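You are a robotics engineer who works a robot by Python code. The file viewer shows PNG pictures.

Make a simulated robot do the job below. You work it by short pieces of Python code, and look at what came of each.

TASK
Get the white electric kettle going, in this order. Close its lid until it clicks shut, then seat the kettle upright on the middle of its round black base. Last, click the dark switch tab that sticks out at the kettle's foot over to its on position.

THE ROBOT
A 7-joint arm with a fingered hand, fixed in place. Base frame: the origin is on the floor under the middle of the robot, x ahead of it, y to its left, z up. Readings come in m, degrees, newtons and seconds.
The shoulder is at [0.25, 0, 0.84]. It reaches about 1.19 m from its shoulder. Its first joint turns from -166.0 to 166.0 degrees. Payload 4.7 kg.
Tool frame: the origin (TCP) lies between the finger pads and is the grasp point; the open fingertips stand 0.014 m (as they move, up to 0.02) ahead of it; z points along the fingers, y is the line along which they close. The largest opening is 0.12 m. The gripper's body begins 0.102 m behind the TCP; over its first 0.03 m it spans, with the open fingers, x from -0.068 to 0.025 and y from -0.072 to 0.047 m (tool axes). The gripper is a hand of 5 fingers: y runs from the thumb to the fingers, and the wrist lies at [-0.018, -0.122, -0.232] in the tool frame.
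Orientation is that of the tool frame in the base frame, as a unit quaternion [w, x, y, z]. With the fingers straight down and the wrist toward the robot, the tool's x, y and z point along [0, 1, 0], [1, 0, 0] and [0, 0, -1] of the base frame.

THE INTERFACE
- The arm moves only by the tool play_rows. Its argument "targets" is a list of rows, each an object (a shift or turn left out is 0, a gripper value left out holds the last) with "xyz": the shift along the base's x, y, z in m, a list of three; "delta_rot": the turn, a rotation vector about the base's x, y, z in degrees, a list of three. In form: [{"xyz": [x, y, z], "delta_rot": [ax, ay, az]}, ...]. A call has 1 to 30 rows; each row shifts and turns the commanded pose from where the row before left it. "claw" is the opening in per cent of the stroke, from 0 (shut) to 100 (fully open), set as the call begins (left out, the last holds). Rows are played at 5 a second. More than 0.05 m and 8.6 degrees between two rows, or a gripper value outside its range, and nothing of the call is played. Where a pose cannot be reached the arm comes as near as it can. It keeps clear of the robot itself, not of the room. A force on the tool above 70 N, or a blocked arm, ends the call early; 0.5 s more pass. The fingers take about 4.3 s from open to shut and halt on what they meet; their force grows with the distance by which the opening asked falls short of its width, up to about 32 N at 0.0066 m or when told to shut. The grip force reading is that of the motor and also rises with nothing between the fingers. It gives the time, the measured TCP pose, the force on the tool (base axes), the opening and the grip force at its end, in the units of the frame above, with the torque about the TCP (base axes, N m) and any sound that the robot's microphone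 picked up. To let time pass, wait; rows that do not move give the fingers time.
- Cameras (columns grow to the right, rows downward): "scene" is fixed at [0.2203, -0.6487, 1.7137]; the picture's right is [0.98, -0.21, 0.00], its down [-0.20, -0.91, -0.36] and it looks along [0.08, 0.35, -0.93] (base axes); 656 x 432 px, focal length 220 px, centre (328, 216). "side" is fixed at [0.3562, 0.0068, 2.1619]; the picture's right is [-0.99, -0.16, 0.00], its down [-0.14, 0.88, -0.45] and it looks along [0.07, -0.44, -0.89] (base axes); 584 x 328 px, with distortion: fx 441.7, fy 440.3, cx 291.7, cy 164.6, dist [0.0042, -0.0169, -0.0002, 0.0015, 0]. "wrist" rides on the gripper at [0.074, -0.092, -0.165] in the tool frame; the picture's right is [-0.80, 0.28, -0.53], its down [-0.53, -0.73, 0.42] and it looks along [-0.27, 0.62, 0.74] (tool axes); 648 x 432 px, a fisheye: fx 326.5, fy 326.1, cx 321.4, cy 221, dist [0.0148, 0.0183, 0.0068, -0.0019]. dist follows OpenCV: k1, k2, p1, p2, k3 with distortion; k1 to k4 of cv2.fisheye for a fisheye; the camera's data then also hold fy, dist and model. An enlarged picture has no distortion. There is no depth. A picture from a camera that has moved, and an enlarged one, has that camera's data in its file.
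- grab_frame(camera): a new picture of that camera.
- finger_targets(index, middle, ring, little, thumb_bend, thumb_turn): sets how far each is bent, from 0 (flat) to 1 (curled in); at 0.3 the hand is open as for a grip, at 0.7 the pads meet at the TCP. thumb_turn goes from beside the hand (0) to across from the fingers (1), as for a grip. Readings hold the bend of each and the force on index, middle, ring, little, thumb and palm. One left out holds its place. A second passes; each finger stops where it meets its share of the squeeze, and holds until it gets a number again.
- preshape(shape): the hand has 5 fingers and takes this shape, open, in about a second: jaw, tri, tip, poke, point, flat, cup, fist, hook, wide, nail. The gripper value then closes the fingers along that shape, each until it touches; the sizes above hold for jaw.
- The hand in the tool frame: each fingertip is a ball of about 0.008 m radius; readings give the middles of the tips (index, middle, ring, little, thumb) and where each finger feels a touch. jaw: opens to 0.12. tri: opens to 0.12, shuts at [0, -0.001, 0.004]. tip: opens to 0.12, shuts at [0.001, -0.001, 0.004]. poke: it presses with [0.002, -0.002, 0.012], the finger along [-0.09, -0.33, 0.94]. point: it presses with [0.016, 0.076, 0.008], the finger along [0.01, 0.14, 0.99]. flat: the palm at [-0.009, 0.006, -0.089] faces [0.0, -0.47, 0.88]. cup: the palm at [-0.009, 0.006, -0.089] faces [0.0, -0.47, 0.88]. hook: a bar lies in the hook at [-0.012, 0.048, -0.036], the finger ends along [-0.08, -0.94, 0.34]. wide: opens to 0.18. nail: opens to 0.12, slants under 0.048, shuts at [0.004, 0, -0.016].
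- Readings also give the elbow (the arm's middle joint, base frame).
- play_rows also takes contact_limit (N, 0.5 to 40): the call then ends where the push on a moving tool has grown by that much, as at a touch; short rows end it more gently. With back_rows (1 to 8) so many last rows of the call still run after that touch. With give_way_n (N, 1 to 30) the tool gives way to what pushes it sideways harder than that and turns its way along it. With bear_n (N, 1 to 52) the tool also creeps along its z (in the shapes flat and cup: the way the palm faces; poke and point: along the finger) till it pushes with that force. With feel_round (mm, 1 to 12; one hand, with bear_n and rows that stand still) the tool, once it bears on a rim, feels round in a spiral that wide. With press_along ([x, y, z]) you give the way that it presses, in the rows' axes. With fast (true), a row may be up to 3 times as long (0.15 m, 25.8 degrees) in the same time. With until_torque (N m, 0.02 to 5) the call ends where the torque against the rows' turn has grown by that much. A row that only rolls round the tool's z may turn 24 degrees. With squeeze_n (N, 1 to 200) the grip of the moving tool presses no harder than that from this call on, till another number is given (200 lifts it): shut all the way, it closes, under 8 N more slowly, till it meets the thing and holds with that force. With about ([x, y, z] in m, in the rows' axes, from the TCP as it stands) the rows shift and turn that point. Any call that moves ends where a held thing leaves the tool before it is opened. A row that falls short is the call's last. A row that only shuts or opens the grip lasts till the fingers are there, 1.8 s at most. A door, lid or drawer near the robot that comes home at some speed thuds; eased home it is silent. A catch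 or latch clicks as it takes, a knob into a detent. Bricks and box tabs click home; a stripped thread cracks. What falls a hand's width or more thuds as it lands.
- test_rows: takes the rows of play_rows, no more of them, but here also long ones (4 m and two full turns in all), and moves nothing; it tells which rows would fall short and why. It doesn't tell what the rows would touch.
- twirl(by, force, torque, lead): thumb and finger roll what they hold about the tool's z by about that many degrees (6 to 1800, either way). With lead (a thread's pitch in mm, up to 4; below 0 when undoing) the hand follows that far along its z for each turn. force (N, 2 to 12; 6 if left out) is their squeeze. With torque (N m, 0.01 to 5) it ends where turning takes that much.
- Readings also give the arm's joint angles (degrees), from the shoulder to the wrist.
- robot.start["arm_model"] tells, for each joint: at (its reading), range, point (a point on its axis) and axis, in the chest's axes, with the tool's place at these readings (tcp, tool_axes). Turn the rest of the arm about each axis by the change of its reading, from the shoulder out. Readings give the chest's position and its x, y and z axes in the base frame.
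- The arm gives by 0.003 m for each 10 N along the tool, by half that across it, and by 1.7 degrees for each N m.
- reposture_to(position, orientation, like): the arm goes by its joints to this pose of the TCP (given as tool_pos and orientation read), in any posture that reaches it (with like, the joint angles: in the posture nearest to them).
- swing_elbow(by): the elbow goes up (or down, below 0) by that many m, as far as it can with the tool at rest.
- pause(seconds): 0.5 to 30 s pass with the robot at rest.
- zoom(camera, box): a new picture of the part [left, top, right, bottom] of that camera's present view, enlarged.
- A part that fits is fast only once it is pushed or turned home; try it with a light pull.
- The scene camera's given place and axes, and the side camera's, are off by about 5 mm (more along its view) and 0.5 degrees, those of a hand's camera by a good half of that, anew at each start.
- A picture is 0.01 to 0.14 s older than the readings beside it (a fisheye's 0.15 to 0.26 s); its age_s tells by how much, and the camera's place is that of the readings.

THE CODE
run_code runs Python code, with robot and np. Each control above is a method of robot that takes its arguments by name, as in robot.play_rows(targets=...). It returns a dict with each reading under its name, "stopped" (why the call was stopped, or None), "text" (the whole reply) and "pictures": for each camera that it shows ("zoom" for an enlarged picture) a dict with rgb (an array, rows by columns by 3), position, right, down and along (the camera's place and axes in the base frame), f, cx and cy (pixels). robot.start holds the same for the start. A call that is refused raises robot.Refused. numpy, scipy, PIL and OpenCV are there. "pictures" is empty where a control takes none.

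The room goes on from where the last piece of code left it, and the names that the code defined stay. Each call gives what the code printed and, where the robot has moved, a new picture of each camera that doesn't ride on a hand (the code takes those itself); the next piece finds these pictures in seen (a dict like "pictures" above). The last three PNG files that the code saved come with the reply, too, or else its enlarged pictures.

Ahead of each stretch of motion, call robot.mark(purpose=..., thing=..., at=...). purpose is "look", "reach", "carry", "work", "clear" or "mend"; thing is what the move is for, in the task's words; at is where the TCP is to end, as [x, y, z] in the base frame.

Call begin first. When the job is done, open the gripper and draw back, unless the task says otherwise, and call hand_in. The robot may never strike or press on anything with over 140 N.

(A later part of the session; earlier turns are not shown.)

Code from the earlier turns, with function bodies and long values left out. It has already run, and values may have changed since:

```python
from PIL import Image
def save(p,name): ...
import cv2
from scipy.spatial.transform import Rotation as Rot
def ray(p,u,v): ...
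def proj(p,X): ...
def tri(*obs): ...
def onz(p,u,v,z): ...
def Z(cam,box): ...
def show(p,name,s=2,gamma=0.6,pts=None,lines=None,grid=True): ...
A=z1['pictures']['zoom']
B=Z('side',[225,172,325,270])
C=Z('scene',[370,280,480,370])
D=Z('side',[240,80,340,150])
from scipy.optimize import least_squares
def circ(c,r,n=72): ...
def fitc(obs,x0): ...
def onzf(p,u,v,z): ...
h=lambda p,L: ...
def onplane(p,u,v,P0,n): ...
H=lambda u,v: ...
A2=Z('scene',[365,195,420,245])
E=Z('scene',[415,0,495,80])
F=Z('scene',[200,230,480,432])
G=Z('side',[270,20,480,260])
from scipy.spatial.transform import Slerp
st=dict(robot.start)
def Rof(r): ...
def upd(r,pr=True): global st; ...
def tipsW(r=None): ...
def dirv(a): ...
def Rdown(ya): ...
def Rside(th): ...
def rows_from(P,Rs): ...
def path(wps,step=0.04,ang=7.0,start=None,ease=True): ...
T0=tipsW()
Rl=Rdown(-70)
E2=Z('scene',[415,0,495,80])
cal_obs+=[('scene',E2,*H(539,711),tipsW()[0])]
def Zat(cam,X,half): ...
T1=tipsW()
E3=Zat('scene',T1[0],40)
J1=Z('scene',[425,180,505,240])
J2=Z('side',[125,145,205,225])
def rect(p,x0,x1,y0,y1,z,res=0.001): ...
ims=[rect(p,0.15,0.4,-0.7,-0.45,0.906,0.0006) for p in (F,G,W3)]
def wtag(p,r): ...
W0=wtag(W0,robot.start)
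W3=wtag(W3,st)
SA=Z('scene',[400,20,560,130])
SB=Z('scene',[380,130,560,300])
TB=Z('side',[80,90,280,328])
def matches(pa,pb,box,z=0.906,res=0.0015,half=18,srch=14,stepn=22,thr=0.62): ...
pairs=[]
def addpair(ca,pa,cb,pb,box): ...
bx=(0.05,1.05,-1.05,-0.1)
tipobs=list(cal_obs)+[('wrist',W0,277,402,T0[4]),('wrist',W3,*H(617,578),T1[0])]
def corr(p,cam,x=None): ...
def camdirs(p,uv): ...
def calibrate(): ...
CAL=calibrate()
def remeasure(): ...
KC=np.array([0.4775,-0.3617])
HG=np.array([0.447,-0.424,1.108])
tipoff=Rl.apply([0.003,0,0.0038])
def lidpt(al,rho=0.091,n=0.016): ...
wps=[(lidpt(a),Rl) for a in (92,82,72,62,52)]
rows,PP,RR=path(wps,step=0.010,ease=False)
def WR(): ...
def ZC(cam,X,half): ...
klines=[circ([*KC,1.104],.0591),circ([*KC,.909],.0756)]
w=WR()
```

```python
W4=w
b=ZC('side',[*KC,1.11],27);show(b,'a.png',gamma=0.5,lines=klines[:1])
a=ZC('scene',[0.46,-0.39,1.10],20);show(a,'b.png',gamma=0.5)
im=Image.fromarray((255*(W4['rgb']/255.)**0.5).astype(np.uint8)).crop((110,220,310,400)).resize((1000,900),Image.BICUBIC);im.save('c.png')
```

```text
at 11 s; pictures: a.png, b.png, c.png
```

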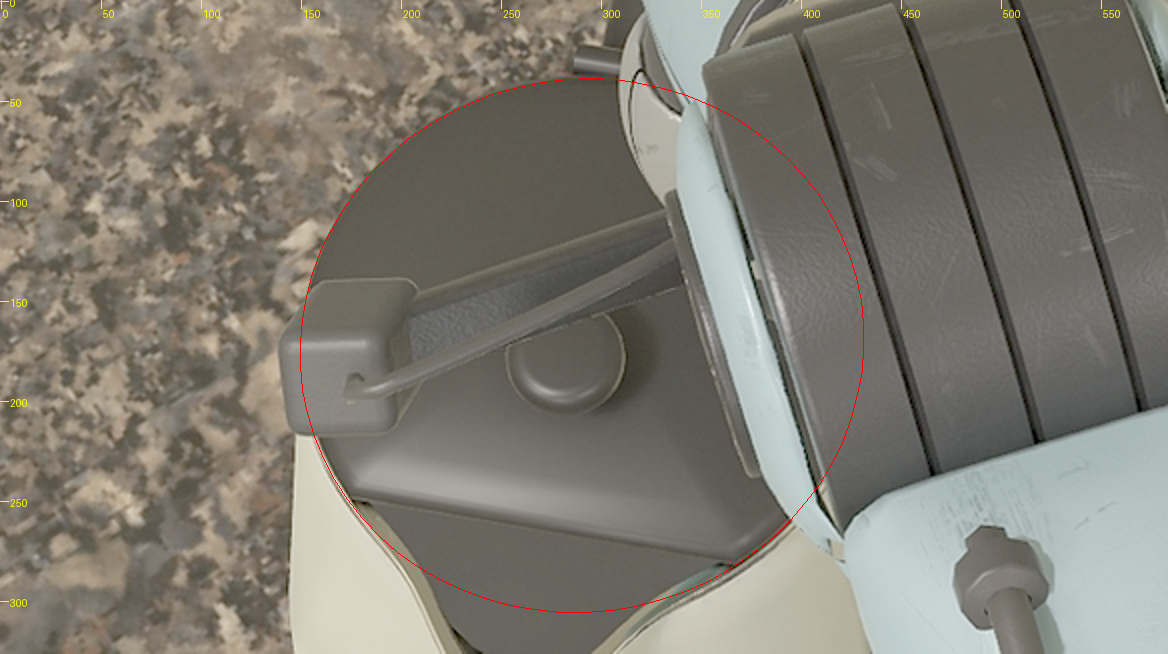

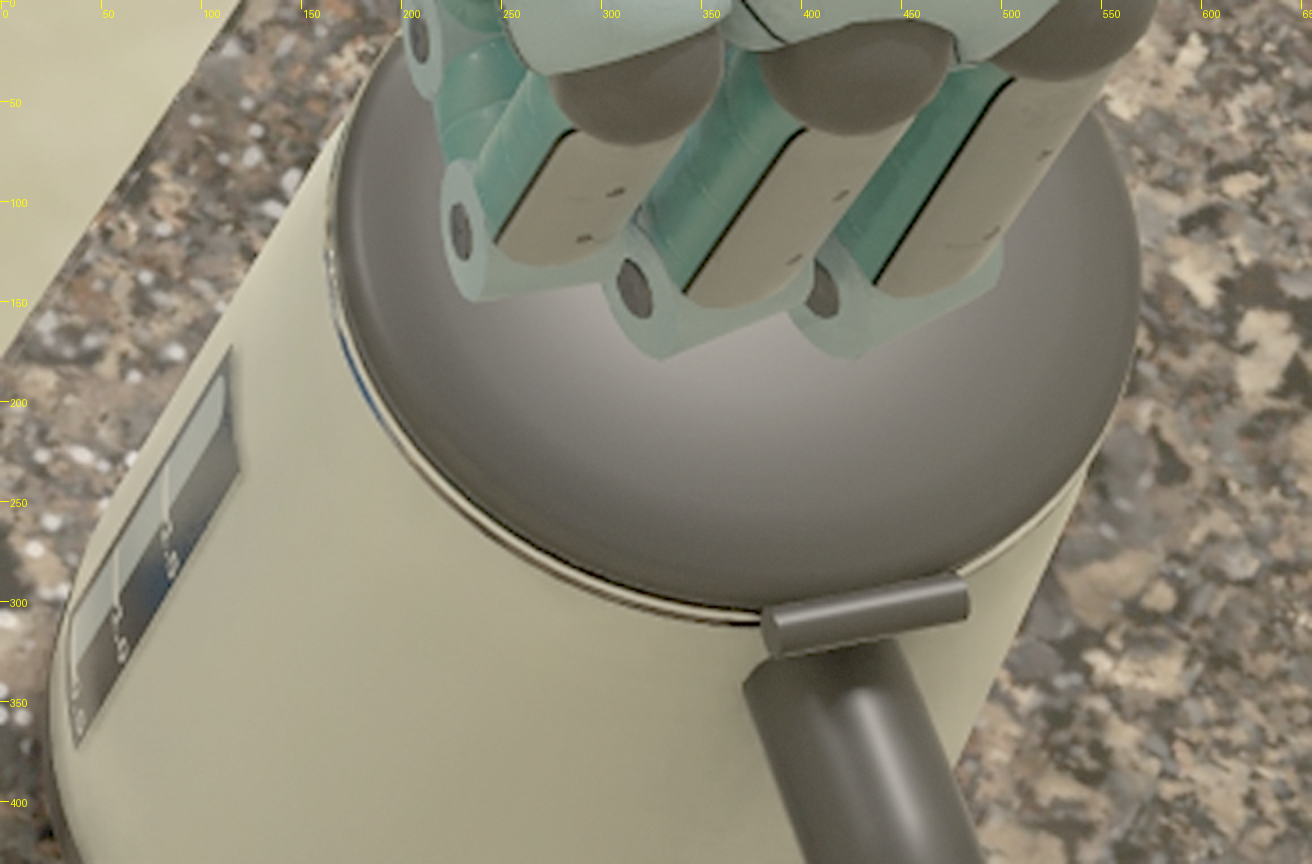

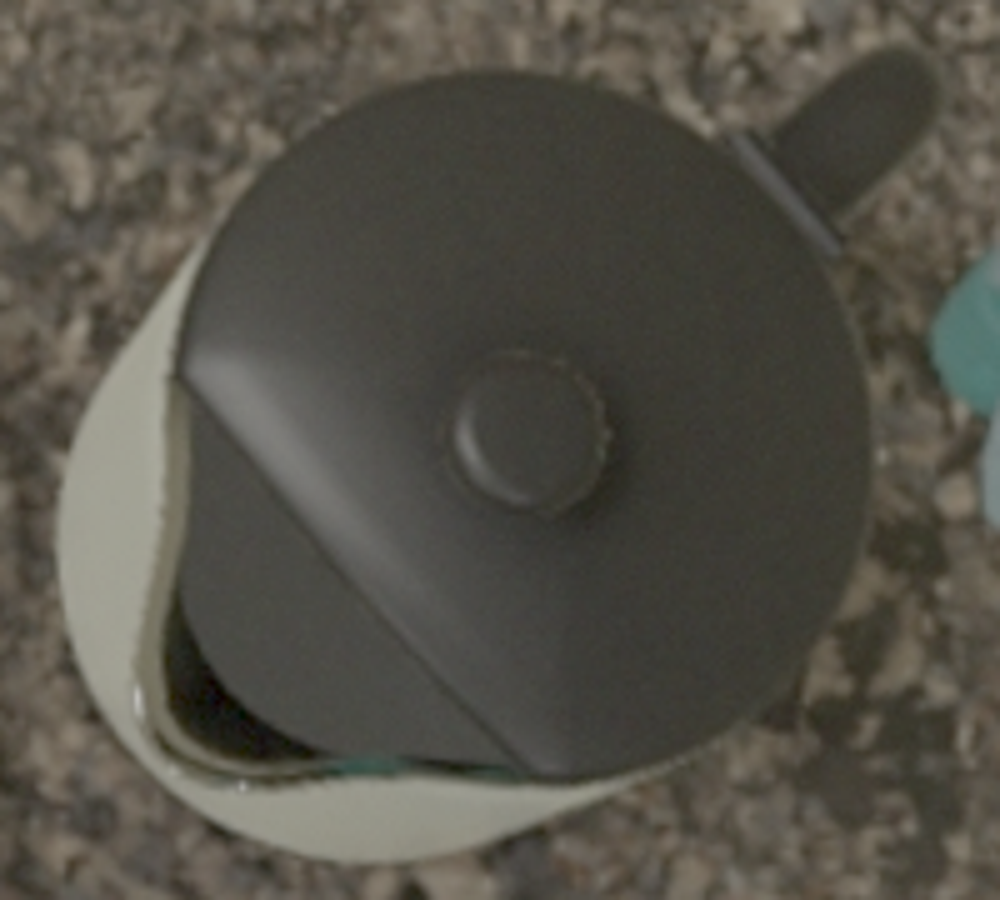

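```python
wc=lambda u,v:(110+u/5-.5,220+v/5-.5)
print('corner +x',tri((b,*H(352,497)),(W4,*wc(178,378))))
print('corner -x',tri((b,*H(738,564)),(W4,*wc(528,772))))
print('knob',tri((b,*H(567,359)),(W4,*wc(528,432))))
h1=tri((a,*H(966,594)),(b,*H(574,58)),(W4,*wc(738,140)));h2=tri((a,*H(772,633)),(W4,*wc(838,250)))
print('hinge',h1,h2)
a4=a
# lid outline / rim in the scene picture, heights at the known radius
for q in [(335,200),(345,110),(375,50),(350,330),(450,490),(600,580),(750,610)]:
    o,d=ray(a,*H(*q));zs=np.arange(1.08,1.14,0.0005);r=[np.linalg.norm((o+d*(z-o[2])/d[2])[:2]-KC) for z in zs]
    print(q,zs[np.argmin(np.abs(np.array(r)-0.0591))].round(4))
Ac=corr(A2,'scene')
P0=[*KC,1.0];n=[1,-0.015,0]
for nm,q in [('top root',(668,205)),('a',(712,310)),('b',(745,450)),('c',(742,560)),('d',(680,650)),('e',(612,730)),('f',(545,620)),('root low',(512,535))]:
    print(nm,onplane(Ac,*H(*q),P0,n))
print('handle far end wrist',[onz(W4,*wc(925,58),z) for z in (1.06,1.07,1.08)])
```

```text
corner +x (array([ 0.5184, -0.319 ,  1.1071]), [0.0008, 0.0008])
corner -x (array([ 0.4377, -0.3209,  1.0954]), [0.0007, 0.0007])
knob (array([ 0.478 , -0.352 ,  1.1192]), [0.0004, 0.0004])
hinge (array([ 0.4916, -0.4234,  1.1065]), [0.0015, 0.0008, 0.0007]) (array([ 0.4642, -0.4236,  1.1061]), [0.0001, 0.0001])
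(335, 200) 1.1145
(345, 110) 1.1095
(375, 50) 1.108
(350, 330) 1.108
(450, 490) 1.1045
(600, 580) 1.105
(750, 610) 1.1045
top root [ 0.4766 -0.4236  1.0886]
a [ 0.4762 -0.4462  1.0923]
b [ 0.4759 -0.4711  1.086 ]
c [ 0.4756 -0.4861  1.0681]
d [ 0.4756 -0.4893  1.0234]
e [ 0.4756 -0.4904  0.9716]
f [ 0.476  -0.4598  0.9518]
root low [ 0.4763 -0.4389  0.9476]
handle far end wrist [array([ 0.4785, -0.5033,  1.06  ]), array([ 0.4787, -0.4955,  1.07  ]), array([ 0.4788, -0.4878,  1.08  ])]
at 11 s; pictures: none, as the robot has not moved
```

```python
def intool(p,pos,R):
    q=dict(p);q['position']=R.inv().apply(np.array(p['position'])-np.array(pos))
    for k in('right','down','along'): q[k]=R.inv().apply(np.array(p[k]))
    return q
e2=intool(corr(E2,'scene'),[0.8766,0.1346,1.1086],Rot.from_quat([.708,.707,0,0]))
e3=intool(corr(E3,'scene'),[0.4465,-0.4686,1.2226],Rot.from_quat([.984,.177,.002,.001]))
print('little PIP',tri((e2,*H(757,664)),(e3,*H(538,545))))
print('little DIP',tri((e2,*H(678,683)),(e3,*H(511,433))))
print('little MCP',tri((e2,*H(815,515)),(e3,*H(650,475))))
print('index PIP',onplane(e2,*H(646,570),[0,0,0],[1,0,0]),'DIP',onplane(e2,*H(582,662),[-0.004,0,0],[1,0,0]))
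print('thumb',onplane(e2,*H(486,528),[0,0,0],[1,0,0]),onplane(e2,*H(537,604),[0,0,0],[1,0,0]),onplane(e2,*H(570,410),[0,0,0],[1,0,0]))
e1=intool(corr(E,'scene'),robot.start['tool_pos'],Rot.from_quat([.708,.707,0,0]))
print('open index PIP',onplane(e1,*H(732,557),[0.001,0,0],[1,0,0]),'DIP',onplane(e1,*H(714,635),[-0.001,0,0],[1,0,0]))
print('open little PIP',onplane(e1,*H(811,634),[-0.059,0,0],[1,0,0]),'DIP',onplane(e1,*H(806,684),[-0.059,0,0],[1,0,0]))
robot.mark(purpose='reach',thing='kettle handle',at=[0.51,-0.43,1.04])
upd(robot.preshape(shape='hook'))
E5=ZC('scene',np.array(st['tool_pos'])+[0,0,0.04],40);show(E5,'a.png',pts=tipsW())
W5=WR();show(W5,'b.png',pts=tipsW())
F5=ZC('side',np.array(st['tool_pos'])+[0,-0.02,0.04],45);show(F5,'c.png',pts=tipsW());st5=st
```

```text
little PIP (array([-0.0695,  0.0191, -0.0582]), [0.0032, 0.0032])
little DIP (array([-0.0587, -0.003 , -0.0511]), [0.0068, 0.0068])
little MCP (array([-0.0577,  0.0243, -0.0957]), [0.0002, 0.0002])
index PIP [ 0.      0.0183 -0.0443] DIP [-0.004   0.007  -0.0157]
thumb [-0.     -0.0556 -0.0683] [ 0.     -0.0207 -0.0378] [-0.     -0.0429 -0.1038]
open index PIP [ 0.001   0.0526 -0.0438] DIP [-0.001   0.061  -0.0163]
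open little PIP [-0.059  0.048 -0.055] DIP [-0.059   0.0581 -0.0361]
t: 12.7
tool_pos: [0.4439, -0.3824, 1.1928]
orientation: [0.0, 0.985, 0.172, -0.003]
wrist_force: [0.5, -0.5, -0.7]
wrist_torque: [-0.02, 0.0, -0.03]
grip_width: 0.0399
finger_force: 0.1
shape: hook
bend: [0.56, 0.49, 0.54, 0.63, 0.76, 0.14]
finger forces: [0.0, 0.0, 0.0, 0.0, 0.1, 0.0]
fingertips: [[0.0096, 0.0418, -0.0189], [-0.0137, 0.0472, -0.0107], [-0.0338, 0.0401, -0.0173], [-0.0573, 0.029, -0.0329], [0.0568, 0.0595, -0.0512]]
joint angles: [63.4, -21.9, 6.5, 96.0, -4.8, 62.8, 7.4]
elbow: [0.1965, 0.1032, 1.3142]
chest position: [0.2498, -0.0006, 0.8392]
chest axes: [[1.0, 0.0, -0.0001], [0.0, 1.0, 0.0], [0.0001, 0.0, 1.0]]
at 13 s; pictures: scene, side, a.png, b.png, c.png
```

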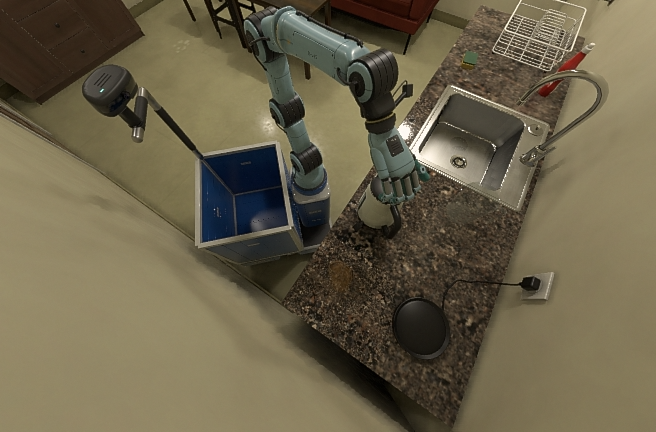

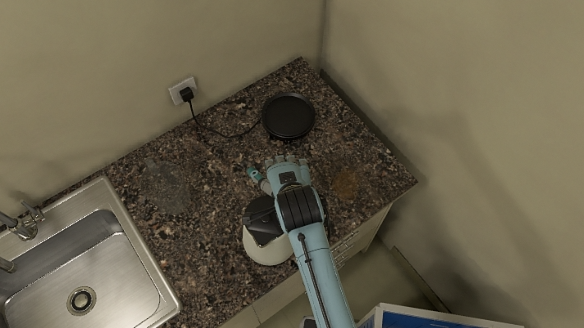

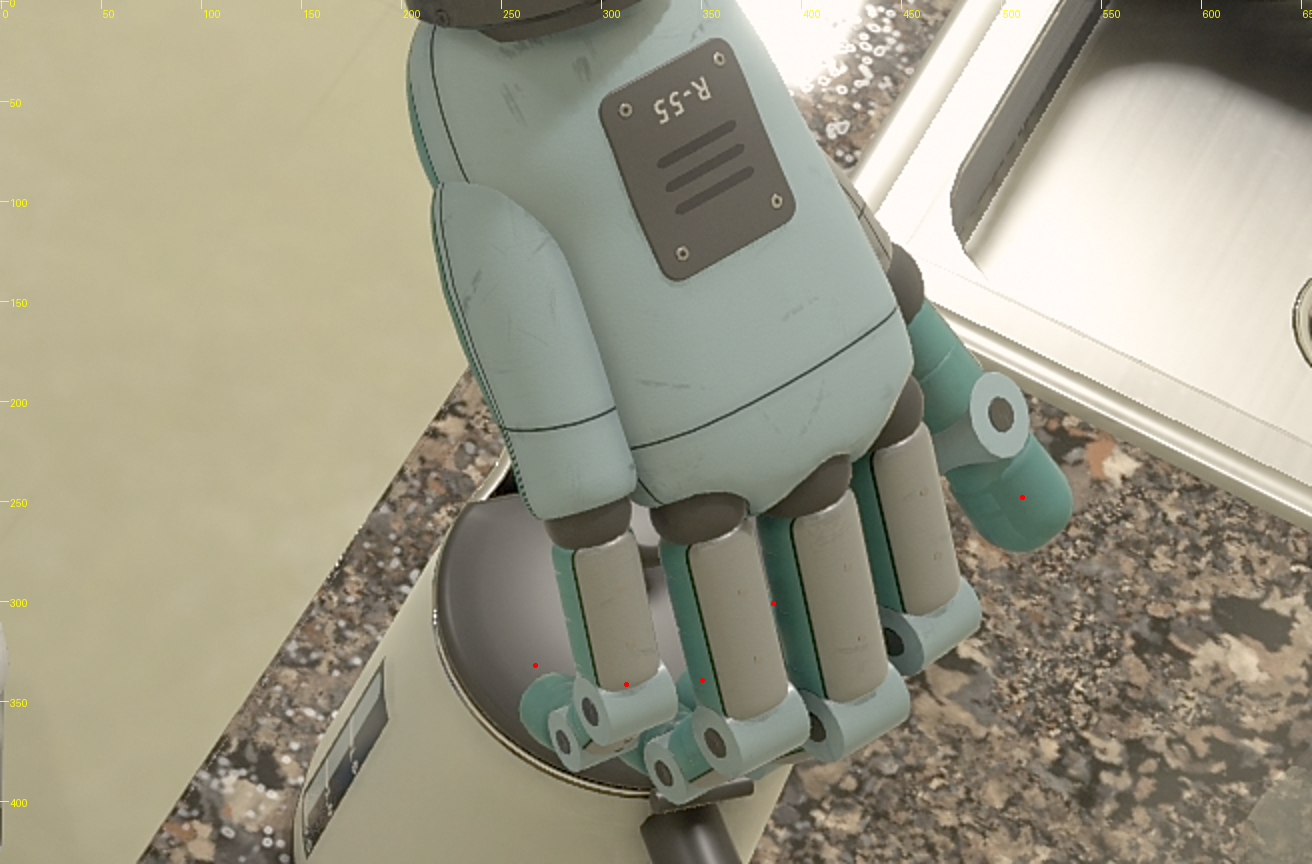

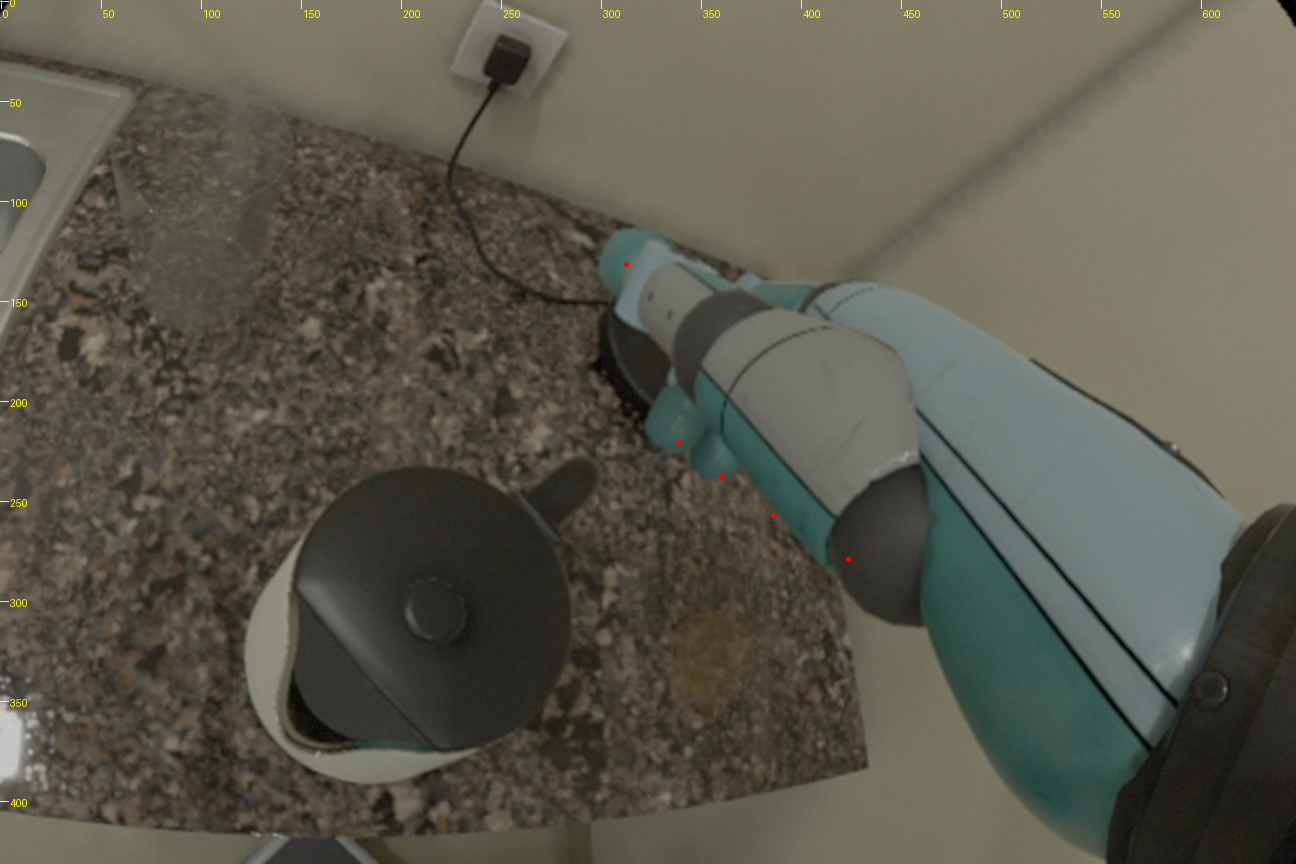

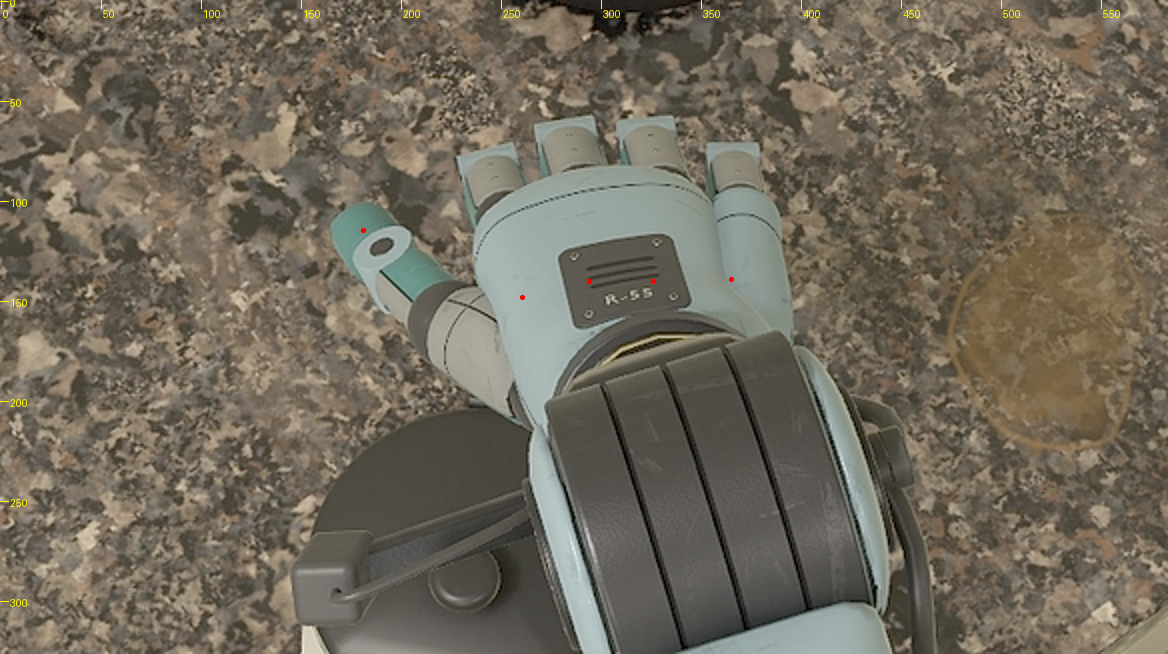

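```python
R5=Rof(st5);p5=st5['tool_pos']
e5,f5,w5=[intool(p,p5,R5) for p in (E5,F5,W5)]
print('thumb MCP',tri((e5,*H(890,285)),(f5,*H(440,310)),(w5,*H(725,345))))
print('thumb IP',tri((e5,*H(978,428)),(f5,*H(385,262)),(w5,*H(655,285))))
print('index PIP',tri((e5,*H(935,622)),(f5,*H(488,168))),'mid PIP',tri((e5,*H(860,712)),(f5,*H(565,138))),'ring',tri((e5,*H(755,727)),(f5,*H(647,137))),'little',tri((e5,*H(628,703)),(f5,*H(733,158))))
def seg(a,b,n=5): return [np.array(a)+(np.array(b)-np.array(a))*t for t in np.linspace(0,1,n)]
def handpts(tips):
    P=[]
    for t in tips: P.append((*t,0.009))
    for x in (0.012,-0.012,-0.035,-0.058):
        for q in seg((x,0.033,-0.085),(x,0.075,-0.05))+seg((x,0.075,-0.05),(x,0.064,-0.018)): P.append((*q,0.01))
        for q in seg((x,0.028,-0.092),(x,-0.045,-0.135)): P.append((*q,0.018))
    for q in seg((0.015,-0.03,-0.11),(0.04,0.01,-0.08))+seg((0.04,0.01,-0.08),(0.057,0.06,-0.05)): P.append((*q,0.015))
    for q in seg((-0.018,-0.06,-0.15),(-0.018,-0.122,-0.232)): P.append((*q,0.055))
    P.append((0.074,-0.092,-0.165,0.025))
    return np.array(P)
def kettle_dist(X,c,hd,z0=0.909):
    r=np.linalg.norm(X[:,:2]-c,axis=1);zz=X[:,2]-z0
    Rr=np.interp(zz,[0,0.03,0.195],[0.078,0.077,0.06])
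    db=np.hypot(np.maximum(r-Rr,0),np.maximum(zz-0.222,0))
    u=dirv(hd);C0=np.array([*c,z0]);up=np.array([0,0,1.])
    hp=[C0+u*a+up*b for a,b in [(0.06,0.178),(0.105,0.178),(0.12,0.171),(0.126,0.155),(0.126,0.06),(0.12,0.045),(0.105,0.038),(0.075,0.038)]]
    HP=np.array(sum([seg(hp[i],hp[i+1],12) for i in range(len(hp)-1)],[]))
    dh=np.linalg.norm(X[:,None]-HP[None],axis=2).min(1)-0.012
    return db,dh
def clearance(PP,RR,HPt,c,hd,z0=0.909):
    out=[]
    for i in range(len(PP)):
        X=RR[i].apply(HPt[:,:3])+PP[i];db,dh=kettle_dist(X,c,hd,z0)
        out.append([(db-HPt[:,3]).min(),(dh-HPt[:,3]).min(),(X[:,2]-HPt[:,3]).min()-0.909])
    return np.array(out).round(3)
HPt=handpts(st['fingertips'])
Rg=Rside(40);HC=np.array([0.477,-0.488,1.05])
grasp=HC-Rg.apply([0,0.012,-0.071]);preg=grasp+[-0.006,-0.06,0]
sl=Slerp([0,1],Rot.concatenate([Rof(st),Rg]))
rows,PP,RR=path([([0.485,-0.485,1.175],sl(0.5)),([0.512,-0.515,1.09],sl(0.87)),(preg,Rg)],step=0.03,ang=7.5)
print(grasp,len(rows));print(np.c_[PP.round(3),clearance(PP,RR,HPt,KC,-90)])
print(robot.test_rows(targets=rows)['text'])
BC=np.array([0.4951,-0.7893])
def carried(c,dz,rot):
    Rz=Rot.from_euler('z',rot,degrees=True);return np.array([*c,0.909+dz])+Rz.apply(grasp-[*KC,0.909]),Rz*Rg
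for rot in (-80,-100,-120):
    W=[(np.array(st['tool_pos']),Rof(st)),(preg,Rg),(grasp,Rg),carried(KC,0.06,0),carried([0.53,-0.58],0.07,rot/2),carried(BC,0.06,rot),carried(BC,0.016,rot)]
    print(rot,robot.test_rows(targets=rows_from([w[0] for w in W],[w[1] for w in W]))['text'])
```

```text
thumb MCP (array([ 0.0378,  0.0104, -0.0887]), [0.0021, 0.0006, 0.0015])
thumb IP (array([ 0.0507,  0.0423, -0.0638]), [0.0009, 0.0014, 0.0012])
index PIP (array([ 0.015 ,  0.0739, -0.0537]), [0.0013, 0.0013]) mid PIP (array([-0.0116,  0.0819, -0.0498]), [0.001, 0.001]) ring (array([-0.0375,  0.0738, -0.056 ]), [0.0007, 0.0007]) little (array([-0.0623,  0.0566, -0.0649]), [0.0005, 0.0005])
[ 0.5236757  -0.43316955  1.05      ] 15
[[ 0.444 -0.382  1.193  0.065  0.099  0.286]
 [ 0.446 -0.39   1.193  0.066  0.098  0.285]
 [ 0.451 -0.405  1.192  0.069  0.094  0.282]
 [ 0.458 -0.423  1.191  0.075  0.089  0.273]
 [ 0.464 -0.441  1.188  0.083  0.086  0.262]
 [ 0.47  -0.456  1.185  0.091  0.085  0.251]
 [ 0.476 -0.469  1.182  0.1    0.082  0.24 ]
 [ 0.482 -0.48   1.177  0.107  0.079  0.229]
 [ 0.488 -0.489  1.171  0.113  0.074  0.217]
 [ 0.494 -0.498  1.159  0.118  0.067  0.198]
 [ 0.5   -0.506  1.141  0.116  0.06   0.175]
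 [ 0.506 -0.512  1.12   0.113  0.056  0.15 ]
 [ 0.51  -0.515  1.098  0.116  0.057  0.125]
 [ 0.514 -0.511  1.077  0.112  0.053  0.101]
 [ 0.517 -0.499  1.059  0.099  0.043  0.077]
 [ 0.518 -0.493  1.05   0.092  0.038  0.065]]
every row is in reach
fingertips at the last pose, as now bent (base frame): [[0.531, -0.536, 1.06], [0.541, -0.535, 1.037], [0.531, -0.534, 1.016], [0.511, -0.536, 0.993], [0.517, -0.571, 1.107]]
-80 every row is in reach
fingertips at the last pose, as now bent (base frame): [[0.392, -0.867, 1.076], [0.395, -0.876, 1.053], [0.394, -0.866, 1.032], [0.389, -0.848, 1.009], [0.356, -0.859, 1.123]]
-100 would fall short: row 5, 6 (row 5: joint 3, 5 at its end (1 is at the shoulder); short by 0.071 m and 21.0 degrees; another posture of the arm reaches the last pose)
fingertips at the last pose, as now bent (base frame): [[0.372, -0.827, 1.076], [0.371, -0.837, 1.053], [0.374, -0.827, 1.032], [0.375, -0.808, 1.009], [0.34, -0.807, 1.123]]
-120 would fall short: row 5, 6 (row 5: joint 3, 5 at its end (1 is at the shoulder); short by 0.113 m and 42.0 degrees; another posture of the arm reaches the last pose)
fingertips at the last pose, as now bent (base frame): [[0.366, -0.783, 1.076], [0.362, -0.791, 1.053], [0.368, -0.783, 1.032], [0.376, -0.766, 1.009], [0.343, -0.753, 1.123]]
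at 13 s; pictures: scene, side
```

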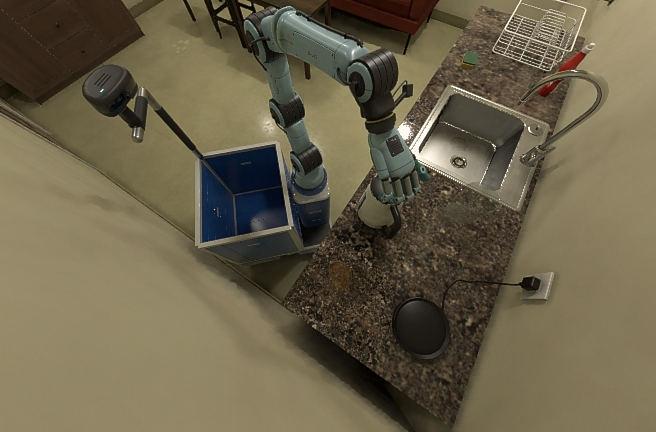

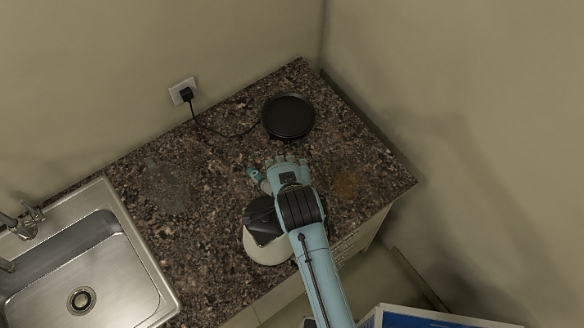

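```python
Fc=corr(F,'scene')
print('wall foot',[onz(Fc,*H(*q),0.0) for q in [(160,125),(400,300)]],'counter end',[onz(Fc,*H(*q),0.909) for q in [(408,315),(1138,850)]])
upd(robot.play_rows(targets=rows))
def handle_line(c,hd,z0=0.909):
    u=dirv(hd);C0=np.array([*c,z0]);up=np.array([0,0,1.])
    return [C0+u*a+up*b for a,b in [(0.06,0.178),(0.105,0.178),(0.12,0.171),(0.126,0.155),(0.126,0.06),(0.12,0.045),(0.105,0.038),(0.075,0.038)]]
st6=st
W6=WR();show(W6,'a.png',lines=klines+[handle_line(KC,-90)],pts=tipsW())
E6=ZC('scene',[0.46,-0.46,1.04],48);show(E6,'b.png',lines=[handle_line(KC,-90)],pts=tipsW())
F6=ZC('side',[0.46,-0.46,1.04],62);show(F6,'c.png',lines=[handle_line(KC,-90)],pts=tipsW())
```

```text
wall foot [array([-0.5183, -0.1687, -0.    ]), array([-0.1279, -0.5598,  0.    ])] counter end [array([ 0.0598, -0.6231,  0.909 ]), array([ 0.4945, -1.0592,  0.909 ])]
t: 16.4
tool_pos: [0.519, -0.4921, 1.0512]
orientation: [-0.242, 0.664, 0.242, 0.665]
wrist_force: [-0.3, -1.1, 0.1]
wrist_torque: [-0.03, 0.01, 0.0]
grip_width: 0.0399
finger_force: 0.1
shape: hook
bend: [0.59, 0.52, 0.57, 0.67, 0.79, 0.13]
finger forces: [0.0, 0.1, 0.0, 0.1, 0.0, 0.0]
fingertips: [[0.0099, 0.0392, -0.0205], [-0.0127, 0.0443, -0.0118], [-0.033, 0.037, -0.0194], [-0.0557, 0.0256, -0.0358], [0.0579, 0.0572, -0.0494]]
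joint angles: [88.7, 5.3, 25.7, 97.7, 88.9, 91.5, -38.7]
elbow: [0.2565, -0.1861, 1.2677]
joints allow a turn about the tool's z of: [110.0, -50.0]
chest position: [0.2498, -0.0007, 0.8392]
chest axes: [[1.0, 0.0, -0.0001], [0.0, 1.0, 0.0001], [0.0001, -0.0001, 1.0]]
at 16 s; pictures: scene, side, a.png, b.png, c.png
```

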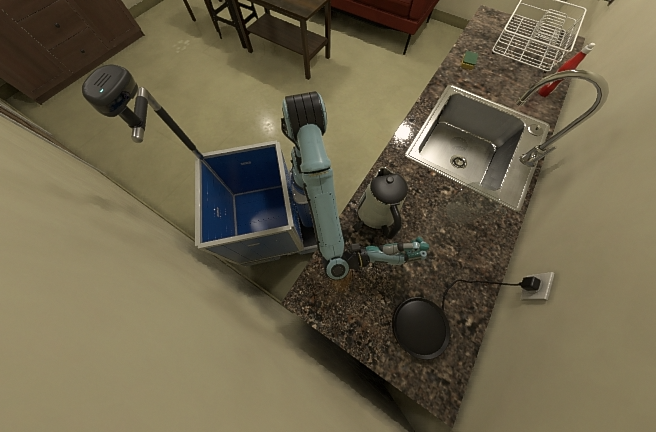

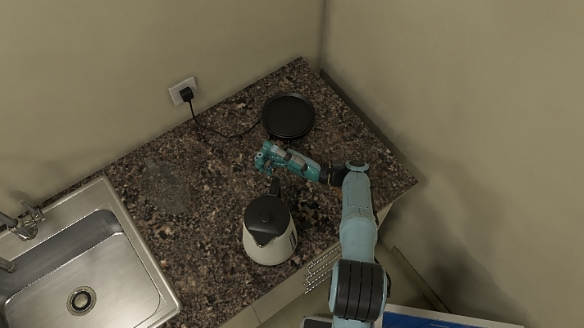

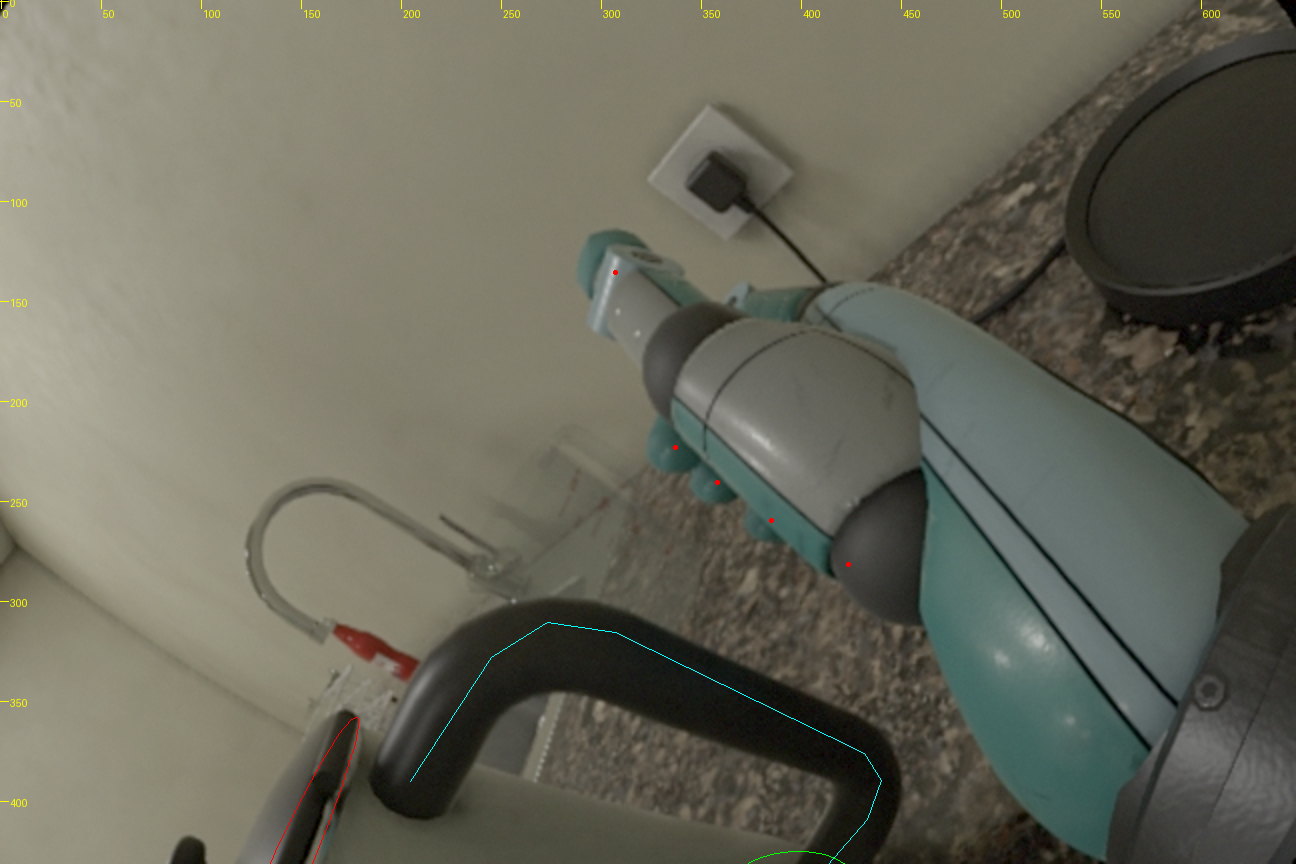

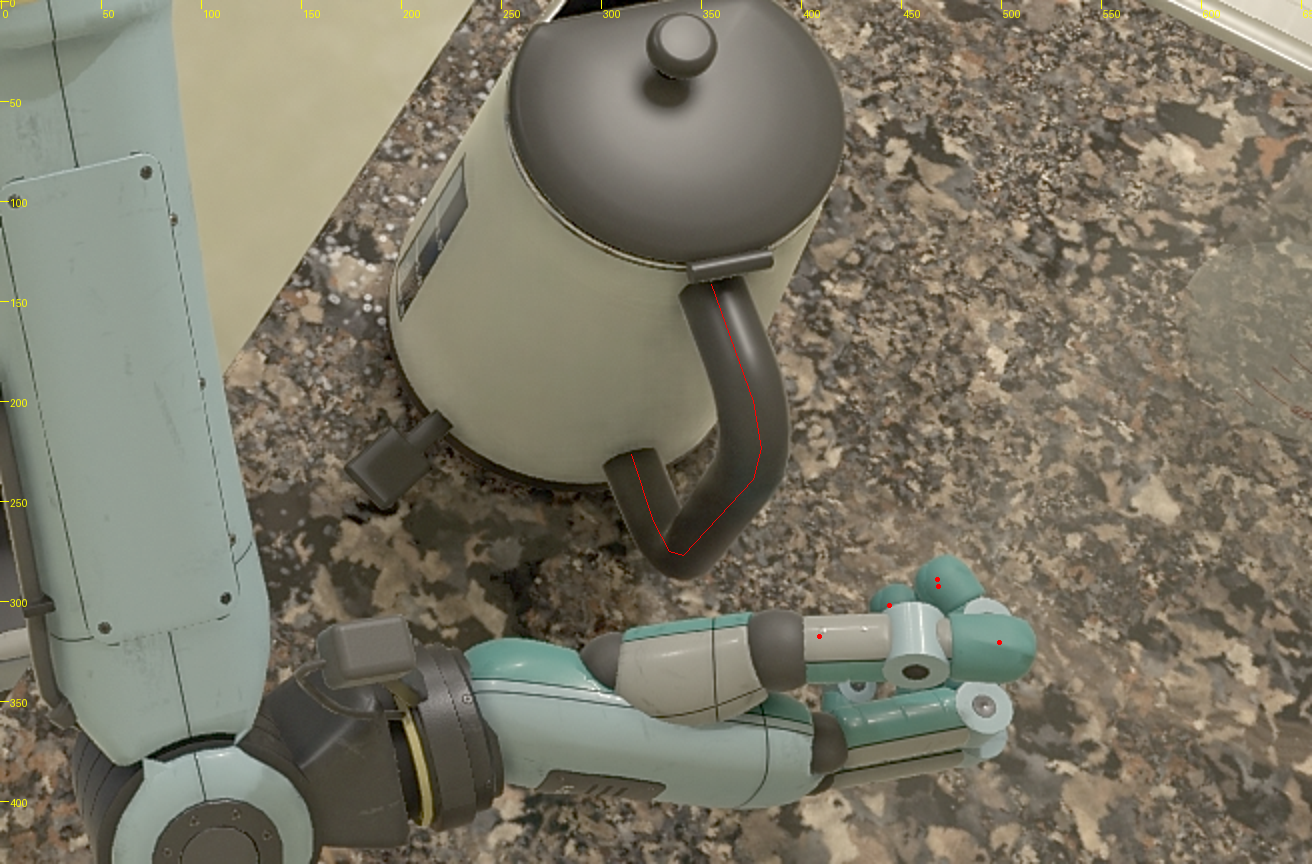

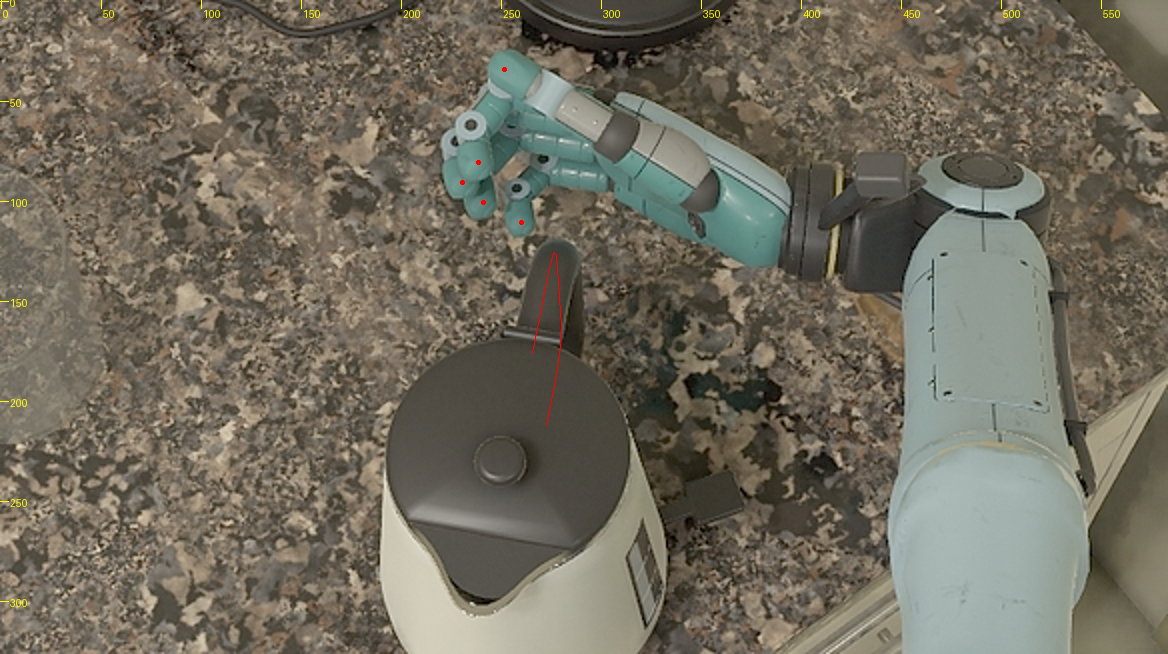

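```python
P0=[0.4765,-0.48,1.0];n=[1,0,0]
for nm,L in [('outer',[(385,730),(420,662),(480,613),(560,599),(640,620),(750,668),(865,722),(902,785),(880,850)]),('inner',[(452,790),(480,735),(510,702),(560,692),(650,717),(750,752),(830,785),(820,830)]),('body',[(480,768),(650,803),(800,838)])]:
    print(nm,[tuple(onplane(W6,*H(*q),P0,n)[1:].round(3).tolist()) for q in L])
wz=robot.zoom(camera='wrist',box=[70,330,230,432])['pictures']['zoom'];show(wz,'a.png',gamma=0.5)
a=ZC('scene',[*KC,1.11],22);show(a,'b.png',gamma=0.5,lines=[circ([*KC,1.104],.0591)[:30]])
b=ZC('side',[0.5,-0.53,1.04],27);show(b,'c.png',gamma=0.6,pts=[np.array(st['tool_pos'])+Rof(st).apply(q) for q in ([-0.009,0.006,-0.089],[-0.058,0.012,-0.071],[-0.034,0.012,-0.071],[-0.012,0.012,-0.071],[0.01,0.012,-0.071])])
```

```text
outer [(-0.434, 1.1), (-0.457, 1.102), (-0.476, 1.096), (-0.489, 1.081), (-0.494, 1.061), (-0.496, 1.026), (-0.497, 0.978), (-0.483, 0.945), (-0.457, 0.931)]
inner [(-0.426, 1.076), (-0.446, 1.079), (-0.458, 1.077), (-0.467, 1.067), (-0.472, 1.042), (-0.474, 1.008), (-0.474, 0.974), (-0.458, 0.964)]
body [(-0.436, 1.073), (-0.447, 1.025), (-0.452, 0.969)]
at 16 s; pictures: a.png, b.png, c.png
```

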